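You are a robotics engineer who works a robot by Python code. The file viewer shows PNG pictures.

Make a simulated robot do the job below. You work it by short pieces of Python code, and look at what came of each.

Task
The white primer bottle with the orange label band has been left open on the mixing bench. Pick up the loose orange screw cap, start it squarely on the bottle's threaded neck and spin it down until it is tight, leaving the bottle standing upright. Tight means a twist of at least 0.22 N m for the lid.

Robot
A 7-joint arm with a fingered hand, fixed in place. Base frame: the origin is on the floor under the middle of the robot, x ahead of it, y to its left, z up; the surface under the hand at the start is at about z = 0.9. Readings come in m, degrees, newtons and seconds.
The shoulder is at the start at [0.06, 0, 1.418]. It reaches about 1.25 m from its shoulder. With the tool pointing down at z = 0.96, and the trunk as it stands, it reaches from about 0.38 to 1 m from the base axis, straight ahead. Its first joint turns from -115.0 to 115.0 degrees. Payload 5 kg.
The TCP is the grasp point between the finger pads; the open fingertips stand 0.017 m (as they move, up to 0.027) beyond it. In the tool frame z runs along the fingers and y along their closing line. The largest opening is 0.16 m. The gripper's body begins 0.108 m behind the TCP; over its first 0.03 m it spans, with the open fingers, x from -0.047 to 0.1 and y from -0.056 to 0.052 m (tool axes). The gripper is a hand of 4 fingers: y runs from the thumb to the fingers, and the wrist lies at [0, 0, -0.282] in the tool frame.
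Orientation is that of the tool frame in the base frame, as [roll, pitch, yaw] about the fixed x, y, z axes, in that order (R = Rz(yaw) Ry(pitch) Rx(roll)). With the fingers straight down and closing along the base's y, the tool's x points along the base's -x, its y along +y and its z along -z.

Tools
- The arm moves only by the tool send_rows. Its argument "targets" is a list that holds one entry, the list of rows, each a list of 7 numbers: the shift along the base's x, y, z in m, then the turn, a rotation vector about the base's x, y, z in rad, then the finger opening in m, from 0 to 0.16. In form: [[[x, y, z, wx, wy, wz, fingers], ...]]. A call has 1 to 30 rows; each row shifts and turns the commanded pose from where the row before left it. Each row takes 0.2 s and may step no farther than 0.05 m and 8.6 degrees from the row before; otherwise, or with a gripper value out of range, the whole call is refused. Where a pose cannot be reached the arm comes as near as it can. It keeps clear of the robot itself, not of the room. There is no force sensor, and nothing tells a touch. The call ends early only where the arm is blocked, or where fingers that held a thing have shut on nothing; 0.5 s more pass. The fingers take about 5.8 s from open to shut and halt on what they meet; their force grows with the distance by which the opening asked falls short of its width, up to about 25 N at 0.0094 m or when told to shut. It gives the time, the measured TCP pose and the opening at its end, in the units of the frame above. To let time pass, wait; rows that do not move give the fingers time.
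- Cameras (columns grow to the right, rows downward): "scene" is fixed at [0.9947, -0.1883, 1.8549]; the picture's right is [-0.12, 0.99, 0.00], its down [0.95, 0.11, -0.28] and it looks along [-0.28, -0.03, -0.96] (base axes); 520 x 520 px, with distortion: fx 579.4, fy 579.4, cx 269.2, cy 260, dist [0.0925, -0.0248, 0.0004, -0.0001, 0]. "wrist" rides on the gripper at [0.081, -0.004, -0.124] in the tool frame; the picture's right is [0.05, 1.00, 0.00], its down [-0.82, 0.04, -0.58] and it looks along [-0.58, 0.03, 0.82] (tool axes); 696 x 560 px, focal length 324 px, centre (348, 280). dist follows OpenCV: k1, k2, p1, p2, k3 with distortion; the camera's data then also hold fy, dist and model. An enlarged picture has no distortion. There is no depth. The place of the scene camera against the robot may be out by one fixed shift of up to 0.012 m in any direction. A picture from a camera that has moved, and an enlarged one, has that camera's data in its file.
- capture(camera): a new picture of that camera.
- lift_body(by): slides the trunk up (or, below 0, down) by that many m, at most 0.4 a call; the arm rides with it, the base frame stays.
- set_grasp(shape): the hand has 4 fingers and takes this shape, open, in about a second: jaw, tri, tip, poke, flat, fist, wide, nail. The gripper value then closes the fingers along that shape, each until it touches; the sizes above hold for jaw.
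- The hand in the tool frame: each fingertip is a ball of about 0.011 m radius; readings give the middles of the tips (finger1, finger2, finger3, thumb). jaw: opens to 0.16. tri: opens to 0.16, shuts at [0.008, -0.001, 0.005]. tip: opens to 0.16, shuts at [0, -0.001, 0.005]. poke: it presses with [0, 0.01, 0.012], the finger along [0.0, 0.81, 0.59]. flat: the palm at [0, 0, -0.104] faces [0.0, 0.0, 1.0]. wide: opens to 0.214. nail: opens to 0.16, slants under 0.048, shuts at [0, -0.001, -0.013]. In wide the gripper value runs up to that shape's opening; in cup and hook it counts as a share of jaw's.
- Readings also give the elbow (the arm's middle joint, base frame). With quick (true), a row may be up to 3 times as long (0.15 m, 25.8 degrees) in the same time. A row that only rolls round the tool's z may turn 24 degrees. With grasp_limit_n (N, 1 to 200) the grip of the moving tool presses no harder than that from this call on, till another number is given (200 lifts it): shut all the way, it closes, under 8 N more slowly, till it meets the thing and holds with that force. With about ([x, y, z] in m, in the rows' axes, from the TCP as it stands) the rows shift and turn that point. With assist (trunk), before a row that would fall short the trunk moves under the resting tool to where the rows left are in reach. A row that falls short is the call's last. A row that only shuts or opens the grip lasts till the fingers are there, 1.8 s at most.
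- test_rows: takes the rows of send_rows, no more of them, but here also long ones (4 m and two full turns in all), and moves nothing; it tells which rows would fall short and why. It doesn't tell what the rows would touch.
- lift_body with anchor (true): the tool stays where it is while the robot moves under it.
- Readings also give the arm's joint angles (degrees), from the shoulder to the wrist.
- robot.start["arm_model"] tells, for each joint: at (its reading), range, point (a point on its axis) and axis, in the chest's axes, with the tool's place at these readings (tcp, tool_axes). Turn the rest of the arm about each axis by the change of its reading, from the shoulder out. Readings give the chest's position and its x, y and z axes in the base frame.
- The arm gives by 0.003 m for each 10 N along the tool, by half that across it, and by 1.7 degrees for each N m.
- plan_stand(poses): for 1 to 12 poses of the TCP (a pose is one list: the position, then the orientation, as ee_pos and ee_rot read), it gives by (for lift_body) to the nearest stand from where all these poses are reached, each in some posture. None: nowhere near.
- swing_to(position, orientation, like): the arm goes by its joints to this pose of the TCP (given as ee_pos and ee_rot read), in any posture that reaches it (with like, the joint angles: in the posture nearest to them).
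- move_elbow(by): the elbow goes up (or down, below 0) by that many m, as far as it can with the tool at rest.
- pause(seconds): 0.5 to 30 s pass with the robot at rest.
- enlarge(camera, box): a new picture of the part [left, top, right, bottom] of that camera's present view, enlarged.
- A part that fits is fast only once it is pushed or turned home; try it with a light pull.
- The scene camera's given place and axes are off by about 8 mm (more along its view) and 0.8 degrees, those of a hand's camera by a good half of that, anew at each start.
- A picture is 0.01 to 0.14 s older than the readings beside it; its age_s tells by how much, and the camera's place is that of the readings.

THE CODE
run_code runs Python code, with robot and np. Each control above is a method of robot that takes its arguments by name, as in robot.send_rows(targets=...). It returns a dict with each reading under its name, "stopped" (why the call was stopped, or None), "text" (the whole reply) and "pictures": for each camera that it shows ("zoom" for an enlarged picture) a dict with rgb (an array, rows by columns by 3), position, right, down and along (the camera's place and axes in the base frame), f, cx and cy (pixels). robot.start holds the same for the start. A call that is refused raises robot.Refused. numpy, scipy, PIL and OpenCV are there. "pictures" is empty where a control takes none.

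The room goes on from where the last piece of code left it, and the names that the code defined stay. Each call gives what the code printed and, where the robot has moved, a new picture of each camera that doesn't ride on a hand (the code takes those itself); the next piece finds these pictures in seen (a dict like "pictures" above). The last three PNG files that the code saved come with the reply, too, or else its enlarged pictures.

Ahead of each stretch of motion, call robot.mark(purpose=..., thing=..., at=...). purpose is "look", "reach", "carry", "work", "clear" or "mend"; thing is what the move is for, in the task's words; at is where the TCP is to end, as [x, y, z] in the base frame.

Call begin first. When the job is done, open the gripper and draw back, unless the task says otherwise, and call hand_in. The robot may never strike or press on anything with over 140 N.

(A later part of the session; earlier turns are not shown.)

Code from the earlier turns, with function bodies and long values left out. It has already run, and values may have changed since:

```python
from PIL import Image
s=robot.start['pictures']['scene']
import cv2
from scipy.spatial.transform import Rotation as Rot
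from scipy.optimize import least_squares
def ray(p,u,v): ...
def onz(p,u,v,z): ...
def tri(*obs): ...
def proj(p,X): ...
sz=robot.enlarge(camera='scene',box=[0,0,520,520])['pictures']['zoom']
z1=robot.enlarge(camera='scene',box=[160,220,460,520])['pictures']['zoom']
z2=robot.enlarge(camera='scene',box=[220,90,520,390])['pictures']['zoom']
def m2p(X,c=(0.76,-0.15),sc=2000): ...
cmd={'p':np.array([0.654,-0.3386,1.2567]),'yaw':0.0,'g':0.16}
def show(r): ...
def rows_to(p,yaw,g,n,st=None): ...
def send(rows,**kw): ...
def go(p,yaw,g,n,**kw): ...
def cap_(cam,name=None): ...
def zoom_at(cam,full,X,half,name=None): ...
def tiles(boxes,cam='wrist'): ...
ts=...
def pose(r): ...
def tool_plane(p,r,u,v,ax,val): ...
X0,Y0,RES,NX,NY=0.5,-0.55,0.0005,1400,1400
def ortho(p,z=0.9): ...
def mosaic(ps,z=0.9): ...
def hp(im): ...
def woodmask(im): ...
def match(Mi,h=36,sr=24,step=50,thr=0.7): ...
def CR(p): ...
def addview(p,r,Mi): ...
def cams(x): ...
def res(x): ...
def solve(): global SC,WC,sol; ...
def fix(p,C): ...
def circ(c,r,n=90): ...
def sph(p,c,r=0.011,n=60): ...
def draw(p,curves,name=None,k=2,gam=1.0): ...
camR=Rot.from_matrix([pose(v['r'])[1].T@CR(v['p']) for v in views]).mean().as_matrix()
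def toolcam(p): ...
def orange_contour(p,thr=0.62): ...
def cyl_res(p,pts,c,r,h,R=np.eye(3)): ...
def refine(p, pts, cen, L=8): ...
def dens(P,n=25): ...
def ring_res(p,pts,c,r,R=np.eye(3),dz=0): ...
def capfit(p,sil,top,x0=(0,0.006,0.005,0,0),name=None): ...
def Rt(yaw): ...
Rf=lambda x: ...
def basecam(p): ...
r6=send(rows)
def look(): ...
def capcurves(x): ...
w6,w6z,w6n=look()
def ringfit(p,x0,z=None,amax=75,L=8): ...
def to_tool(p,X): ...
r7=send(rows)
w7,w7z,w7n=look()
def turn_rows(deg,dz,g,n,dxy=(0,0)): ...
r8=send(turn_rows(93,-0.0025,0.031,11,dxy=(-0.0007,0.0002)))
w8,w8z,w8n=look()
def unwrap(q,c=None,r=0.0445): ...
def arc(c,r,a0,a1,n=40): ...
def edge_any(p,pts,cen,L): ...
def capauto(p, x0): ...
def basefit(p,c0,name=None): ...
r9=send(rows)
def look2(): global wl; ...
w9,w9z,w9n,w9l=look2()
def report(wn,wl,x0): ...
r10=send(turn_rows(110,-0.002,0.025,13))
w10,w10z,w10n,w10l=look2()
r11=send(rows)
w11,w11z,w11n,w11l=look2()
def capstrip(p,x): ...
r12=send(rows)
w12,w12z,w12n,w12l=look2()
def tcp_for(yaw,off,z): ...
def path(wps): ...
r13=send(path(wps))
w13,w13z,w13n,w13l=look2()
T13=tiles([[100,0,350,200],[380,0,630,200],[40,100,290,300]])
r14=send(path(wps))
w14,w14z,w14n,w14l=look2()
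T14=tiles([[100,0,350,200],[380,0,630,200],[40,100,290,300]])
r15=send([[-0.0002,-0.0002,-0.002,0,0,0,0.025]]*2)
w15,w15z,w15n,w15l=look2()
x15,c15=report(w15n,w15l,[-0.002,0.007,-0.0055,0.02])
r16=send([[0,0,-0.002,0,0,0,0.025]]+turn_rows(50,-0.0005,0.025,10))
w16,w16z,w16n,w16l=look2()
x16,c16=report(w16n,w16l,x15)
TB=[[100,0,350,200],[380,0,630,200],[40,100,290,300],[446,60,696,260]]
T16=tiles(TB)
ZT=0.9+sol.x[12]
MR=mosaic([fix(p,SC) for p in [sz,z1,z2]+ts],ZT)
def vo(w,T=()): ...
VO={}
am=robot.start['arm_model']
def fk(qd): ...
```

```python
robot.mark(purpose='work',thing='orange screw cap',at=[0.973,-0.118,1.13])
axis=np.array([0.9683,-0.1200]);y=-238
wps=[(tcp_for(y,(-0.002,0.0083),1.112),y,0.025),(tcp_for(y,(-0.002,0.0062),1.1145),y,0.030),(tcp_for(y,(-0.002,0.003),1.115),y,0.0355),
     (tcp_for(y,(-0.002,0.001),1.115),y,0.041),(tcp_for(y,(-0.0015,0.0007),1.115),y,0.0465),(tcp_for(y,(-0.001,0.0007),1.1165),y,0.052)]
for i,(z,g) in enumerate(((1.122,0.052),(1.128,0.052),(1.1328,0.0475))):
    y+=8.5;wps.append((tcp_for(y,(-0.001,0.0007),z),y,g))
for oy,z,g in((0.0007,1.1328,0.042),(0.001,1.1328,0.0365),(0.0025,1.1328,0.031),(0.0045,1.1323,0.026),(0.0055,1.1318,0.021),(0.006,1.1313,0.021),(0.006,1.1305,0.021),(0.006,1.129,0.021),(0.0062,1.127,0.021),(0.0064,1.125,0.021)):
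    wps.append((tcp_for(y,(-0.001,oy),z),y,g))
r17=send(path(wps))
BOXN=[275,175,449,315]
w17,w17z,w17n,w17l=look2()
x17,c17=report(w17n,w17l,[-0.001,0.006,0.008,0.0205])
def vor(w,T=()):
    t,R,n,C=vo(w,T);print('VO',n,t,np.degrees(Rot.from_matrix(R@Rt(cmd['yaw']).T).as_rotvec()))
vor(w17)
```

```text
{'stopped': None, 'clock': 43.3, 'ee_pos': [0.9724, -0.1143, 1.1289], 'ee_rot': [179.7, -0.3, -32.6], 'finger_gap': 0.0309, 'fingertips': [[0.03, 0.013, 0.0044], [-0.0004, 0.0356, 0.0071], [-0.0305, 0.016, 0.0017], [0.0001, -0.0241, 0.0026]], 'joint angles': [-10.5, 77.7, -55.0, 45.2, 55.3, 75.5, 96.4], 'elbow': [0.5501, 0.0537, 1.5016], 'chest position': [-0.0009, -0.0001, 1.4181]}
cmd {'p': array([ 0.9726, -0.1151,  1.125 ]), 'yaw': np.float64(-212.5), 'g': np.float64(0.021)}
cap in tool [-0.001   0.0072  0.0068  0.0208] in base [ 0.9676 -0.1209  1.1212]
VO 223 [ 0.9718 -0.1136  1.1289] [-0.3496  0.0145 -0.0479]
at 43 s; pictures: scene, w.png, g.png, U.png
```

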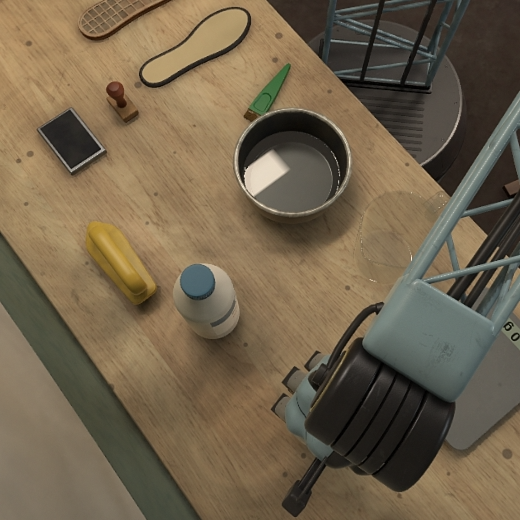

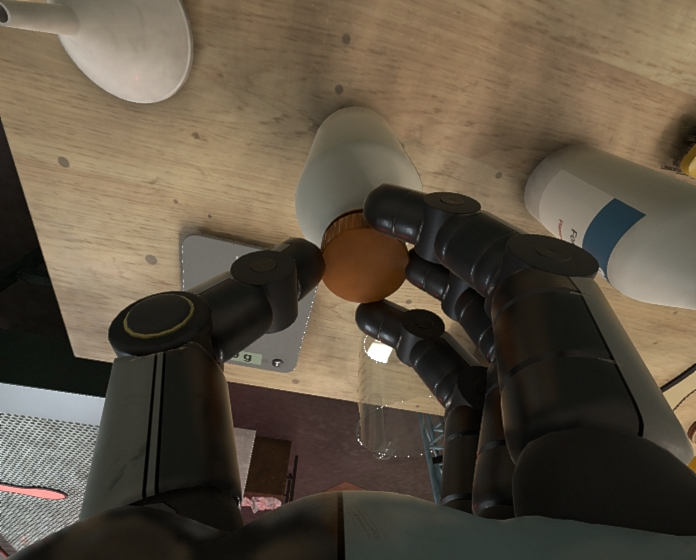

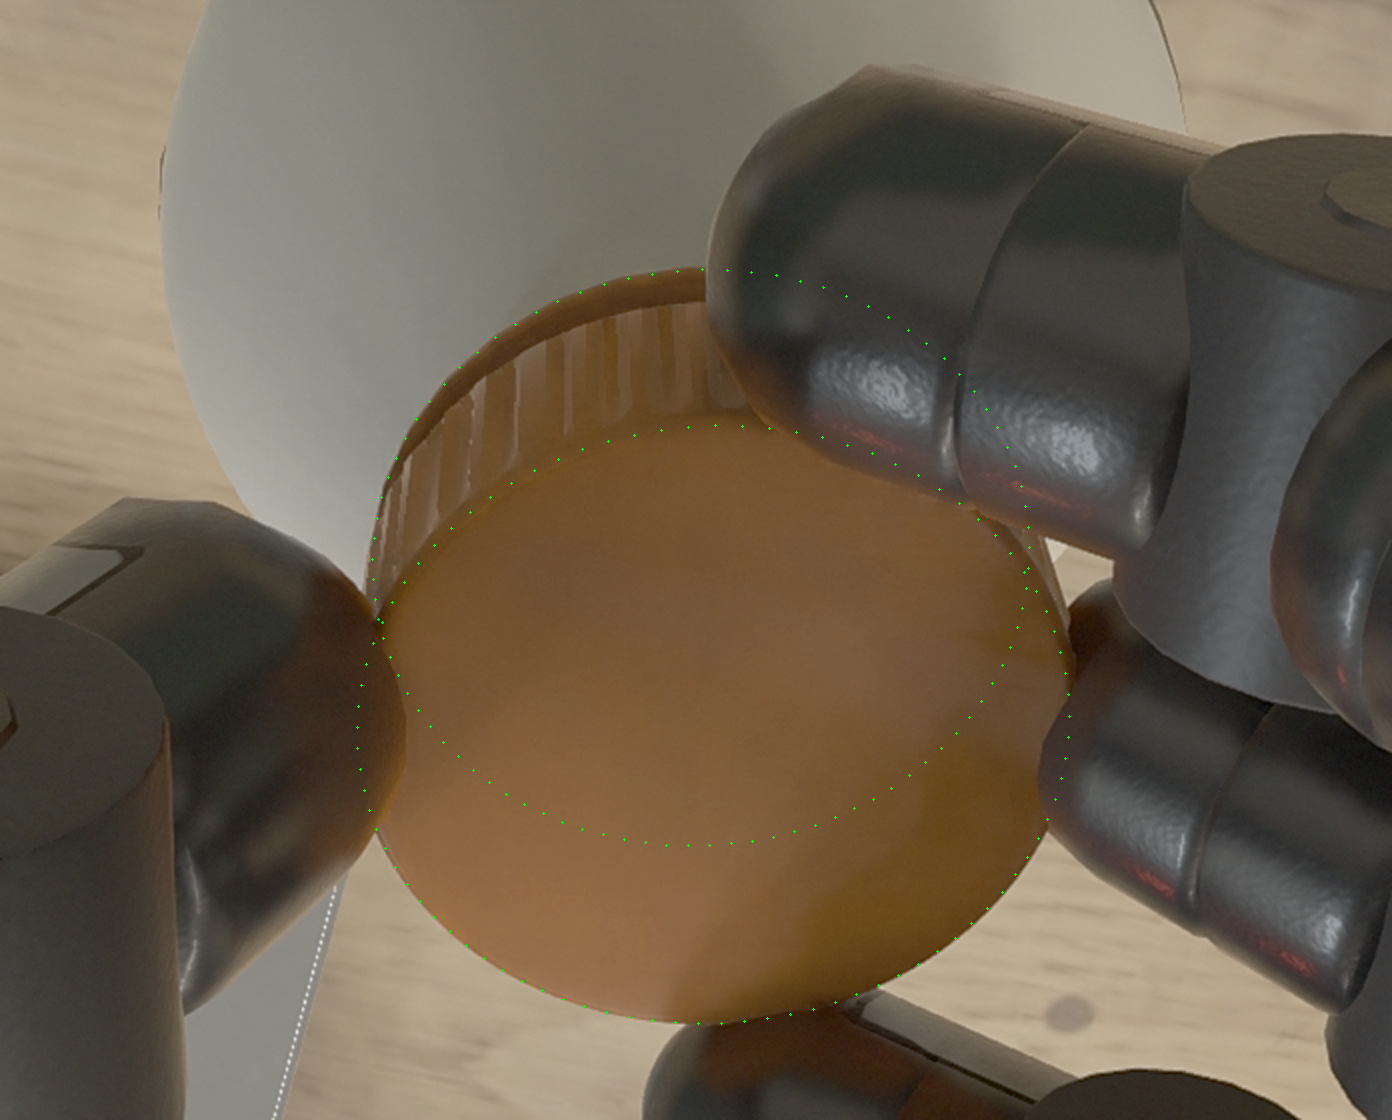

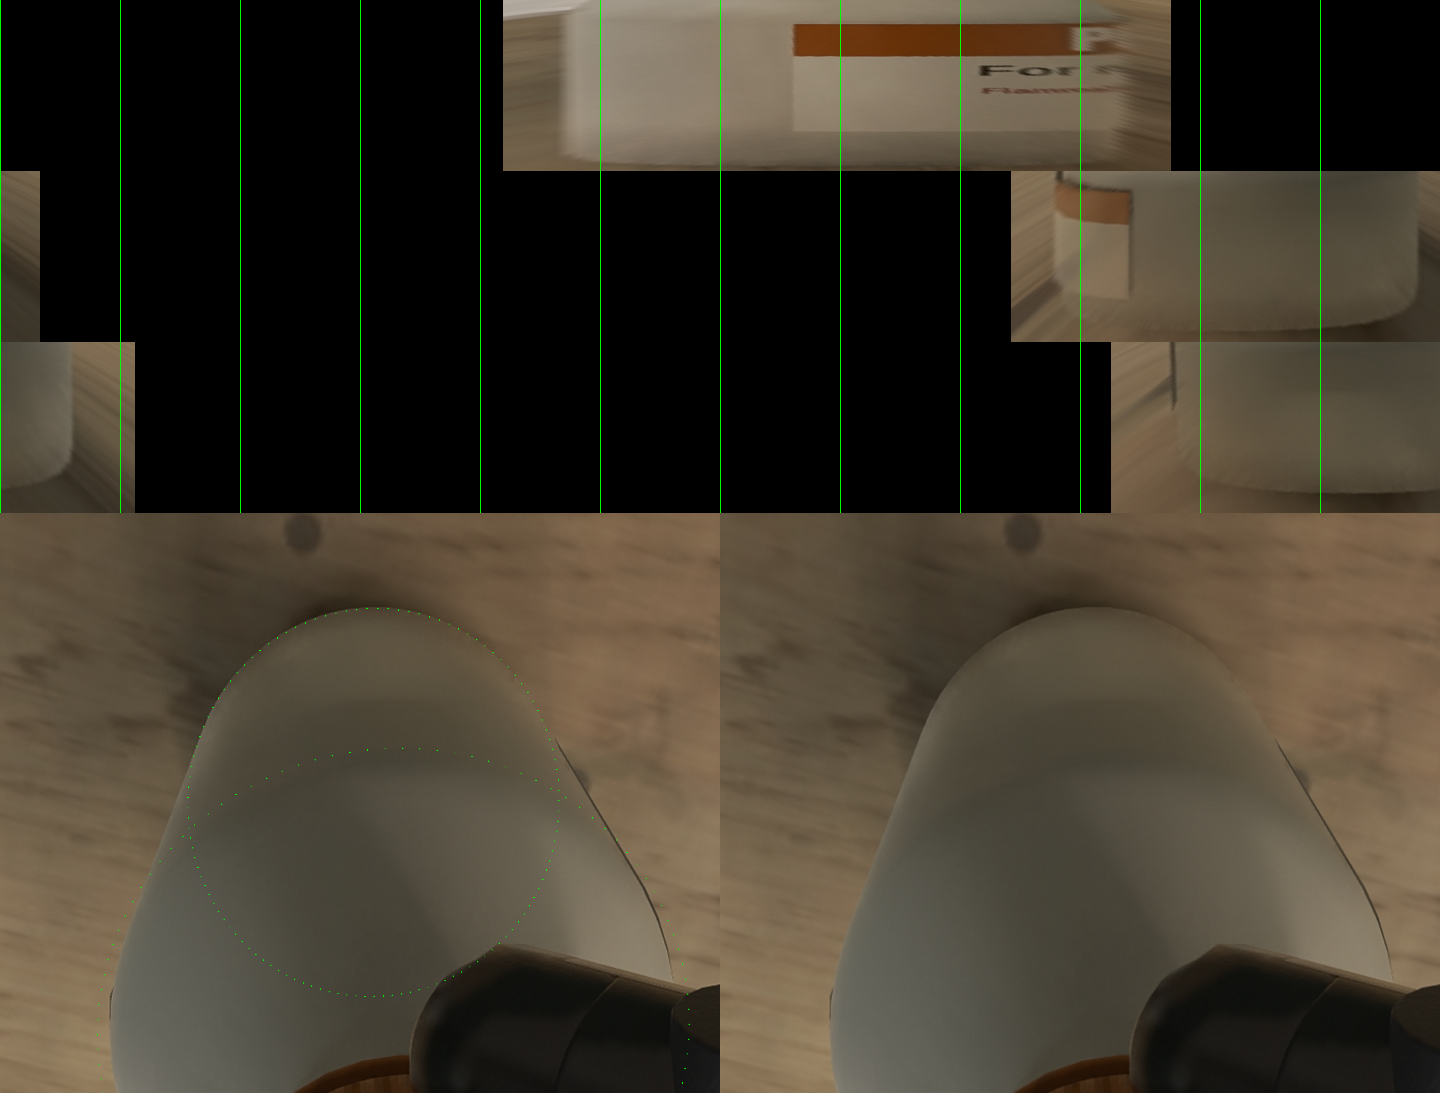

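```python
coff=np.array([-0.001,0.0078,0])
sh=-Rt(cmd['yaw'])@np.array([0,0.001,0])/4
r18=send([[float(sh[0]),float(sh[1]),-0.0026,0,0,0,0.021]]*4+turn_rows(36,-0.001,0.021,7))
w18,w18z,w18n,w18l=look2()
x18,c18=report(w18n,w18l,[-0.001,0.008,0.0045,0.0205])
vor(w18,tiles(TB))
Image.fromarray(np.vstack([capstrip(w17n,x17),capstrip(w18n,x18)])).save('S.png')
```

```text
{'stopped': None, 'clock': 45.9, 'ee_pos': [0.9746, -0.1183, 1.1259], 'ee_rot': [179.5, -0.2, -67.9], 'finger_gap': 0.0322, 'fingertips': [[0.03, 0.0141, 0.0023], [0.0007, 0.0394, 0.0063], [-0.0307, 0.0155, 0.0026], [0.0008, -0.0215, 0.0002]], 'joint angles': [-10.1, 79.8, -58.7, 42.7, 58.9, 77.7, 131.8], 'elbow': [0.5516, 0.0506, 1.4834], 'chest position': [-0.0023, 0.0003, 1.4174]}
cmd {'p': array([ 0.9757, -0.1184,  1.1136]), 'yaw': np.float64(-248.5), 'g': np.float64(0.021)}
cap in tool [-0.0014  0.0103  0.0042  0.0217] in base [ 0.965  -0.121   1.1217]
VO 157 [ 0.9747 -0.1174  1.1256] [-0.3394  0.2614  0.7492]
at 46 s; pictures: scene, g.png, U.png, S.png
```

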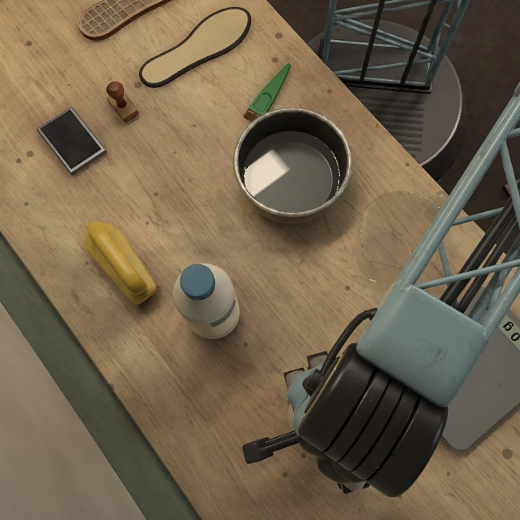

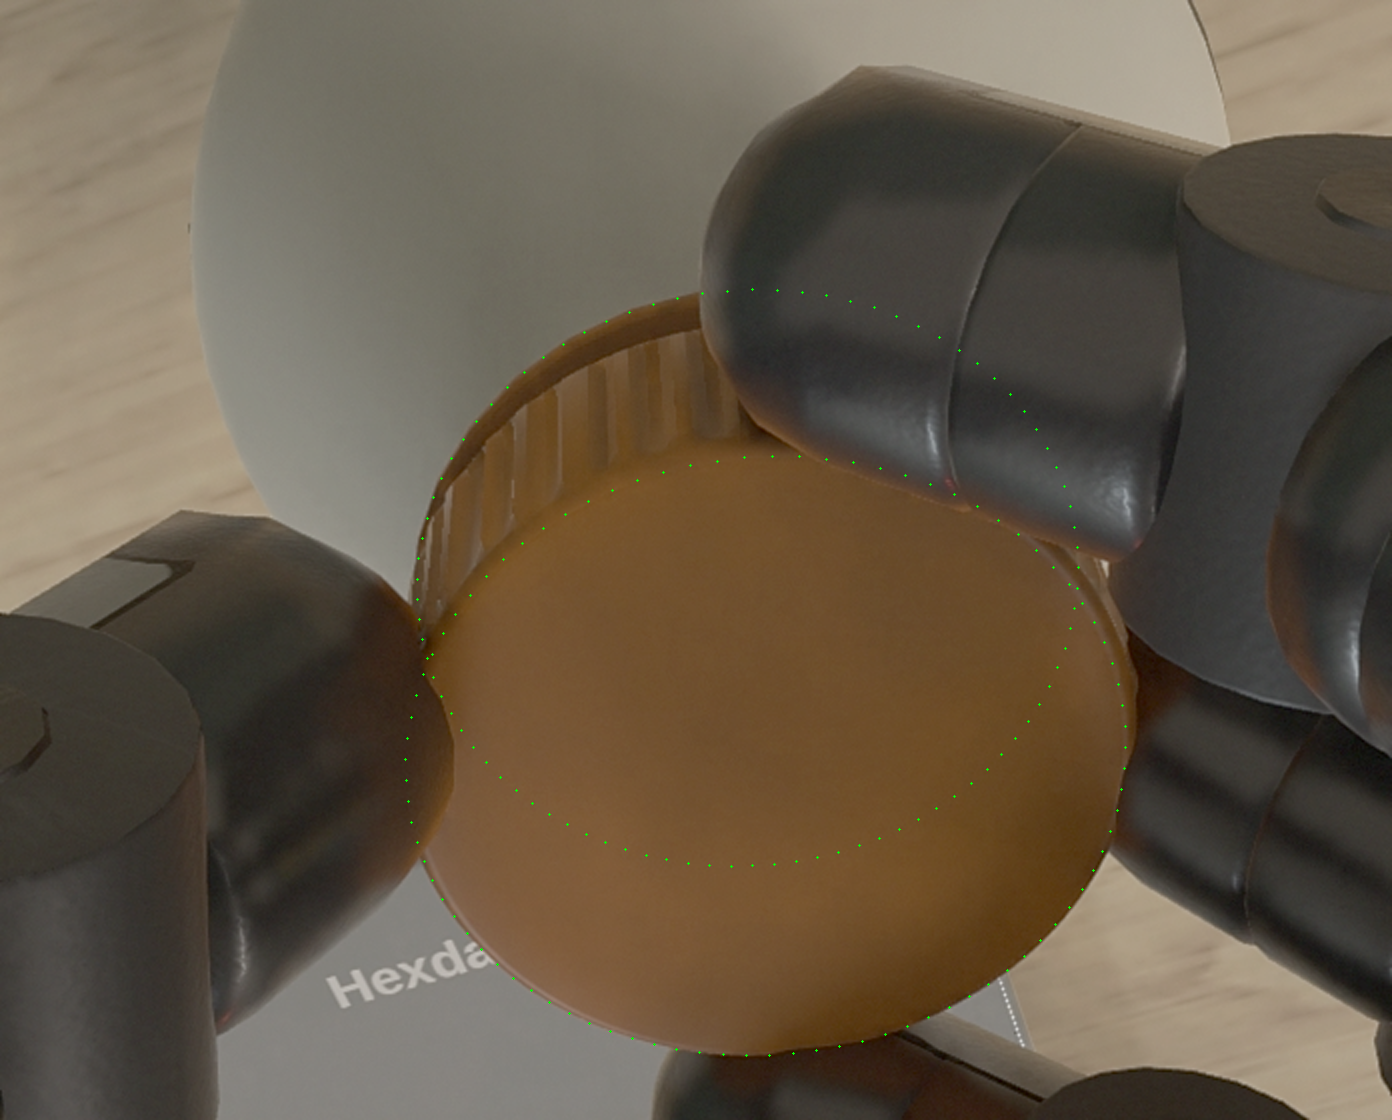

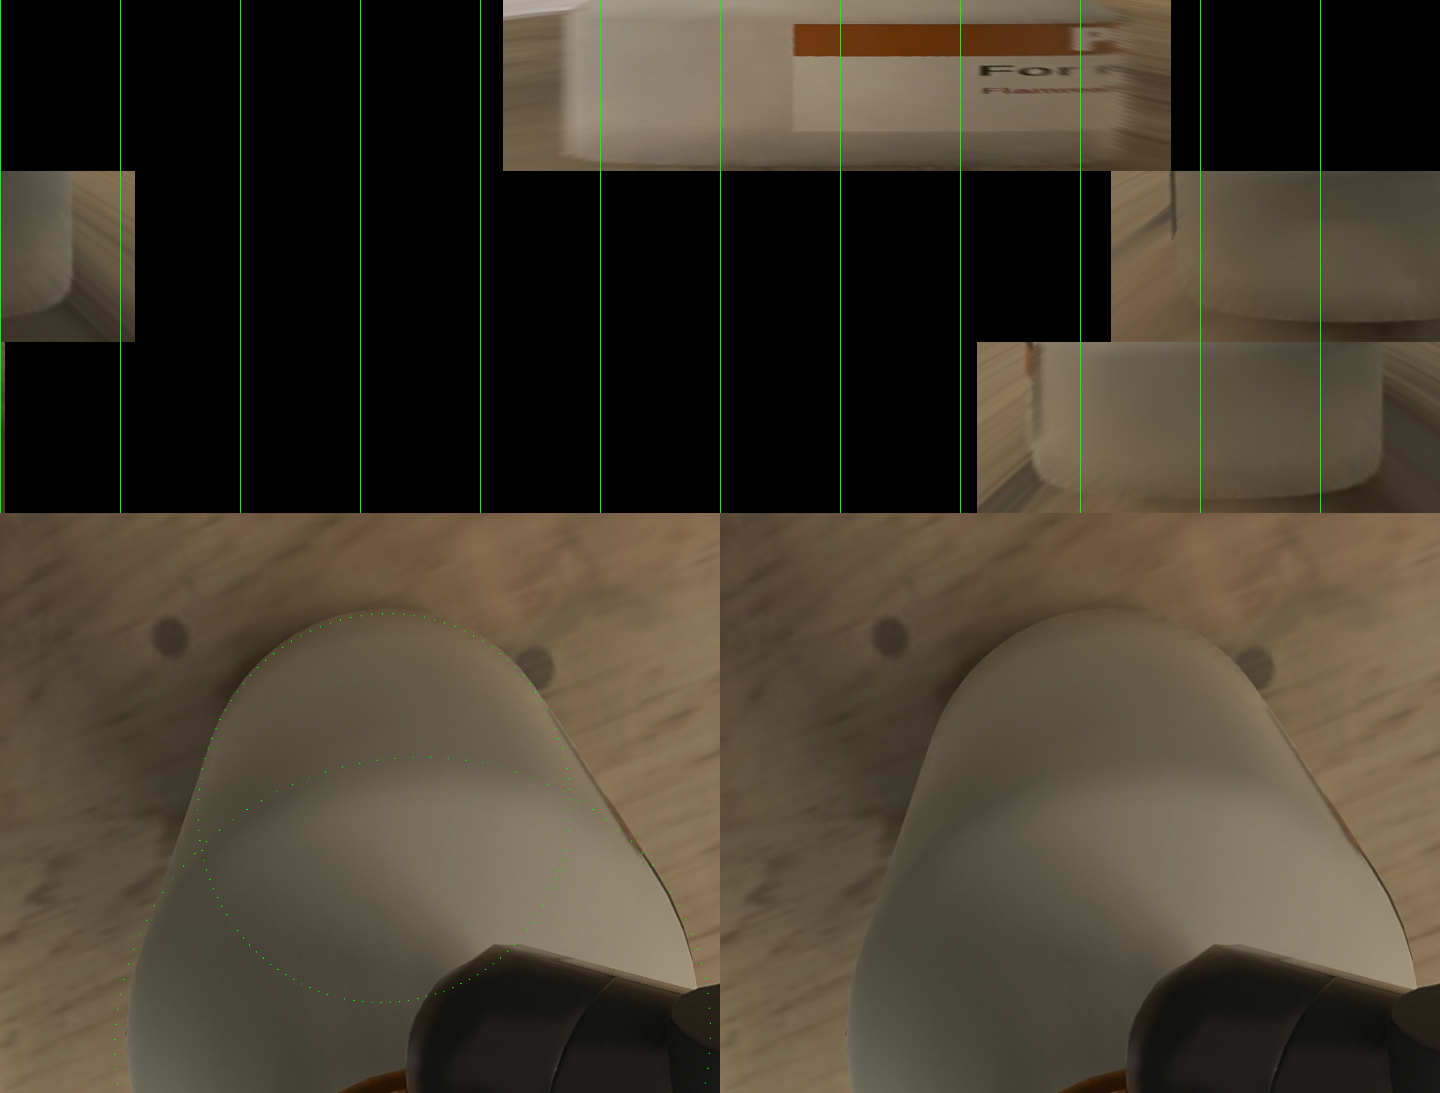

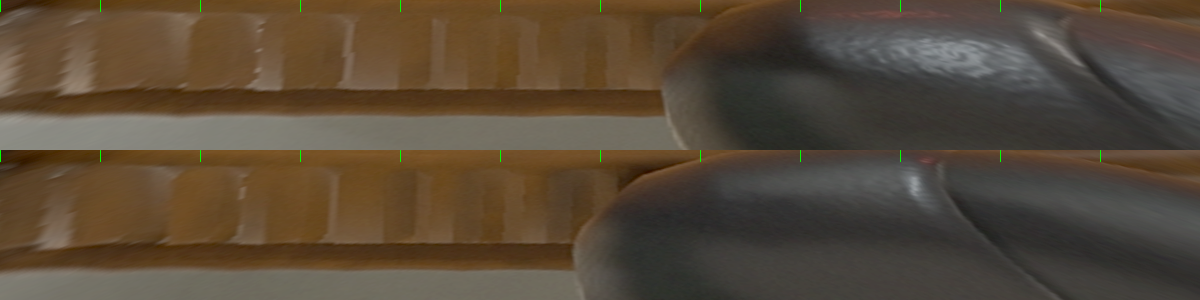

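```python
end=np.array([0.85,-0.125,1.25])
robot.mark(purpose='clear',thing='orange screw cap',at=[float(v) for v in end])
axis=np.array([0.9658,-0.1212]);y=cmd['yaw']
wps=[(tcp_for(y,(-0.0012,oy),z),y,g) for oy,z,g in((0.0095,1.118,0.021),(0.0085,1.1225,0.021),(0.007,1.127,0.026),(0.0045,1.130,0.0315),(0.002,1.131,0.037),(0.001,1.131,0.0425),(0.0007,1.132,0.048),(0.0007,1.137,0.0535),(0.0007,1.15,0.059))]
A=wps[-1][0];B=A+[0,0,0.06];C=np.array([0.93,-0.123,1.24])
for i,t_ in enumerate((0.13,0.3,0.48,0.64,0.78,0.89,0.96,1.0)):
    wps.append(((1-t_)**3*A+3*(1-t_)**2*t_*B+3*(1-t_)*t_**2*C+t_**3*end,y,0.059+0.0052*(i+1)))
r19=send(path(wps))
w19=cap_('wrist','w')
zf=robot.enlarge(camera='scene',box=[270,365,370,465])['pictures']['zoom'];Image.fromarray(zf['rgb']).save('zf.png')
sf=cap_('scene');Image.fromarray(np.hstack([s['rgb'],sf['rgb'],cv2.absdiff(s['rgb'],sf['rgb'])*3])).save('cmp.png')
```

```text
{'stopped': None, 'clock': 50.1, 'ee_pos': [0.8494, -0.1239, 1.2495], 'ee_rot': [-180.0, 0.1, -68.4], 'finger_gap': 0.1013, 'fingertips': [[0.0299, 0.0607, 0.006], [-0.0001, 0.0671, 0.0068], [-0.0302, 0.0603, 0.0074], [0.0002, -0.0617, 0.0035]], 'joint angles': [-23.7, 62.0, -63.3, 76.8, 55.3, 73.8, 117.2], 'elbow': [0.489, 0.1437, 1.6376], 'chest position': [0.0006, 0.0004, 1.4183]}
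cmd {'p': array([ 0.85 , -0.125,  1.25 ]), 'yaw': np.float64(-248.5), 'g': np.float64(0.1006)}
at 50 s; pictures: scene, w.png, zf.png, cmp.png
```

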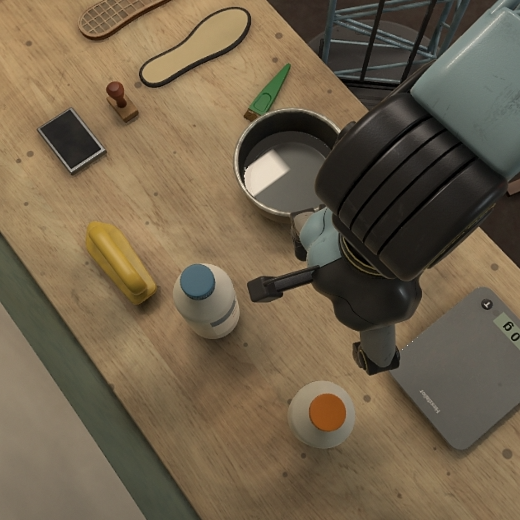

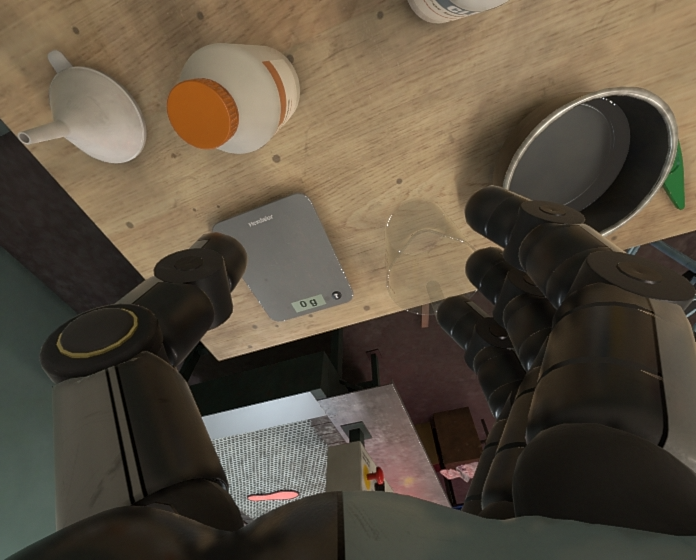

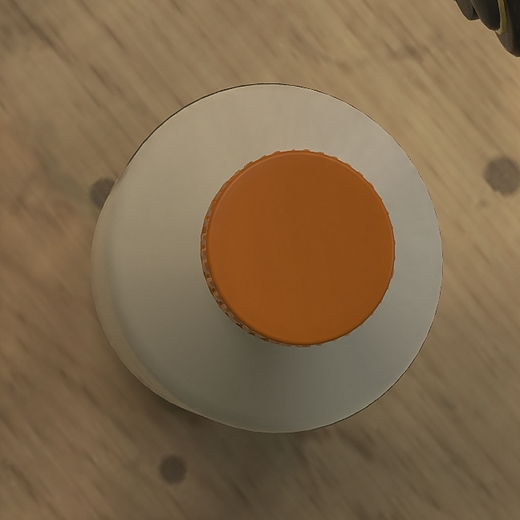

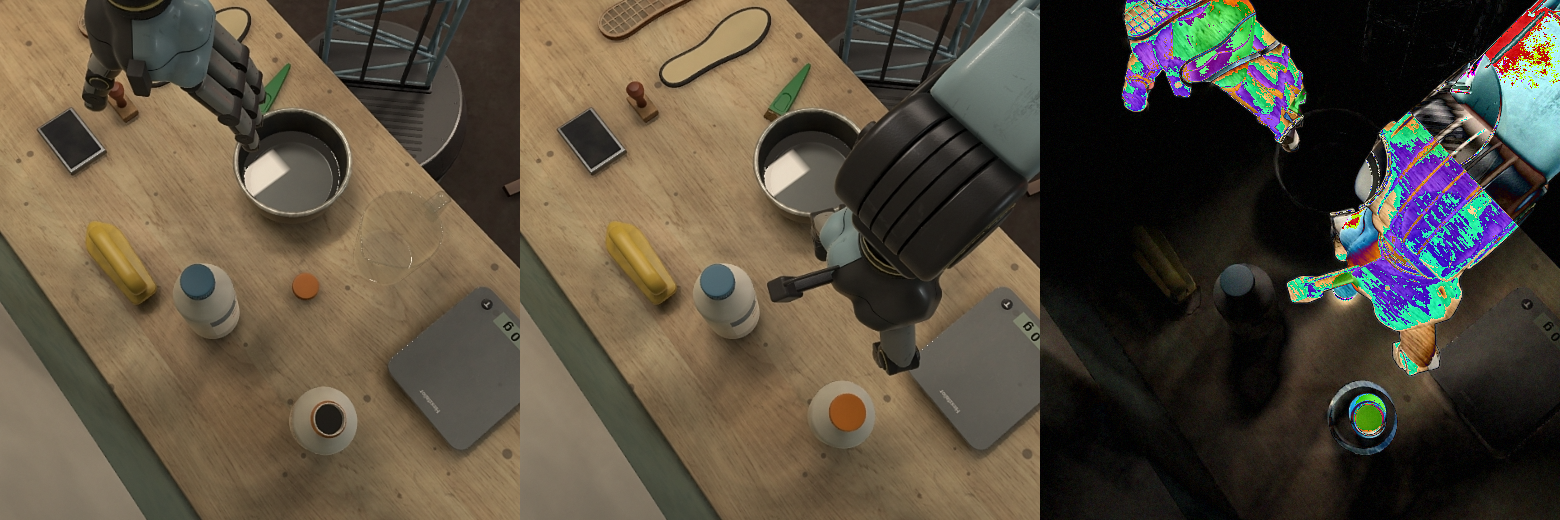

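Request:
hand_in()

```text
Handed in.
```

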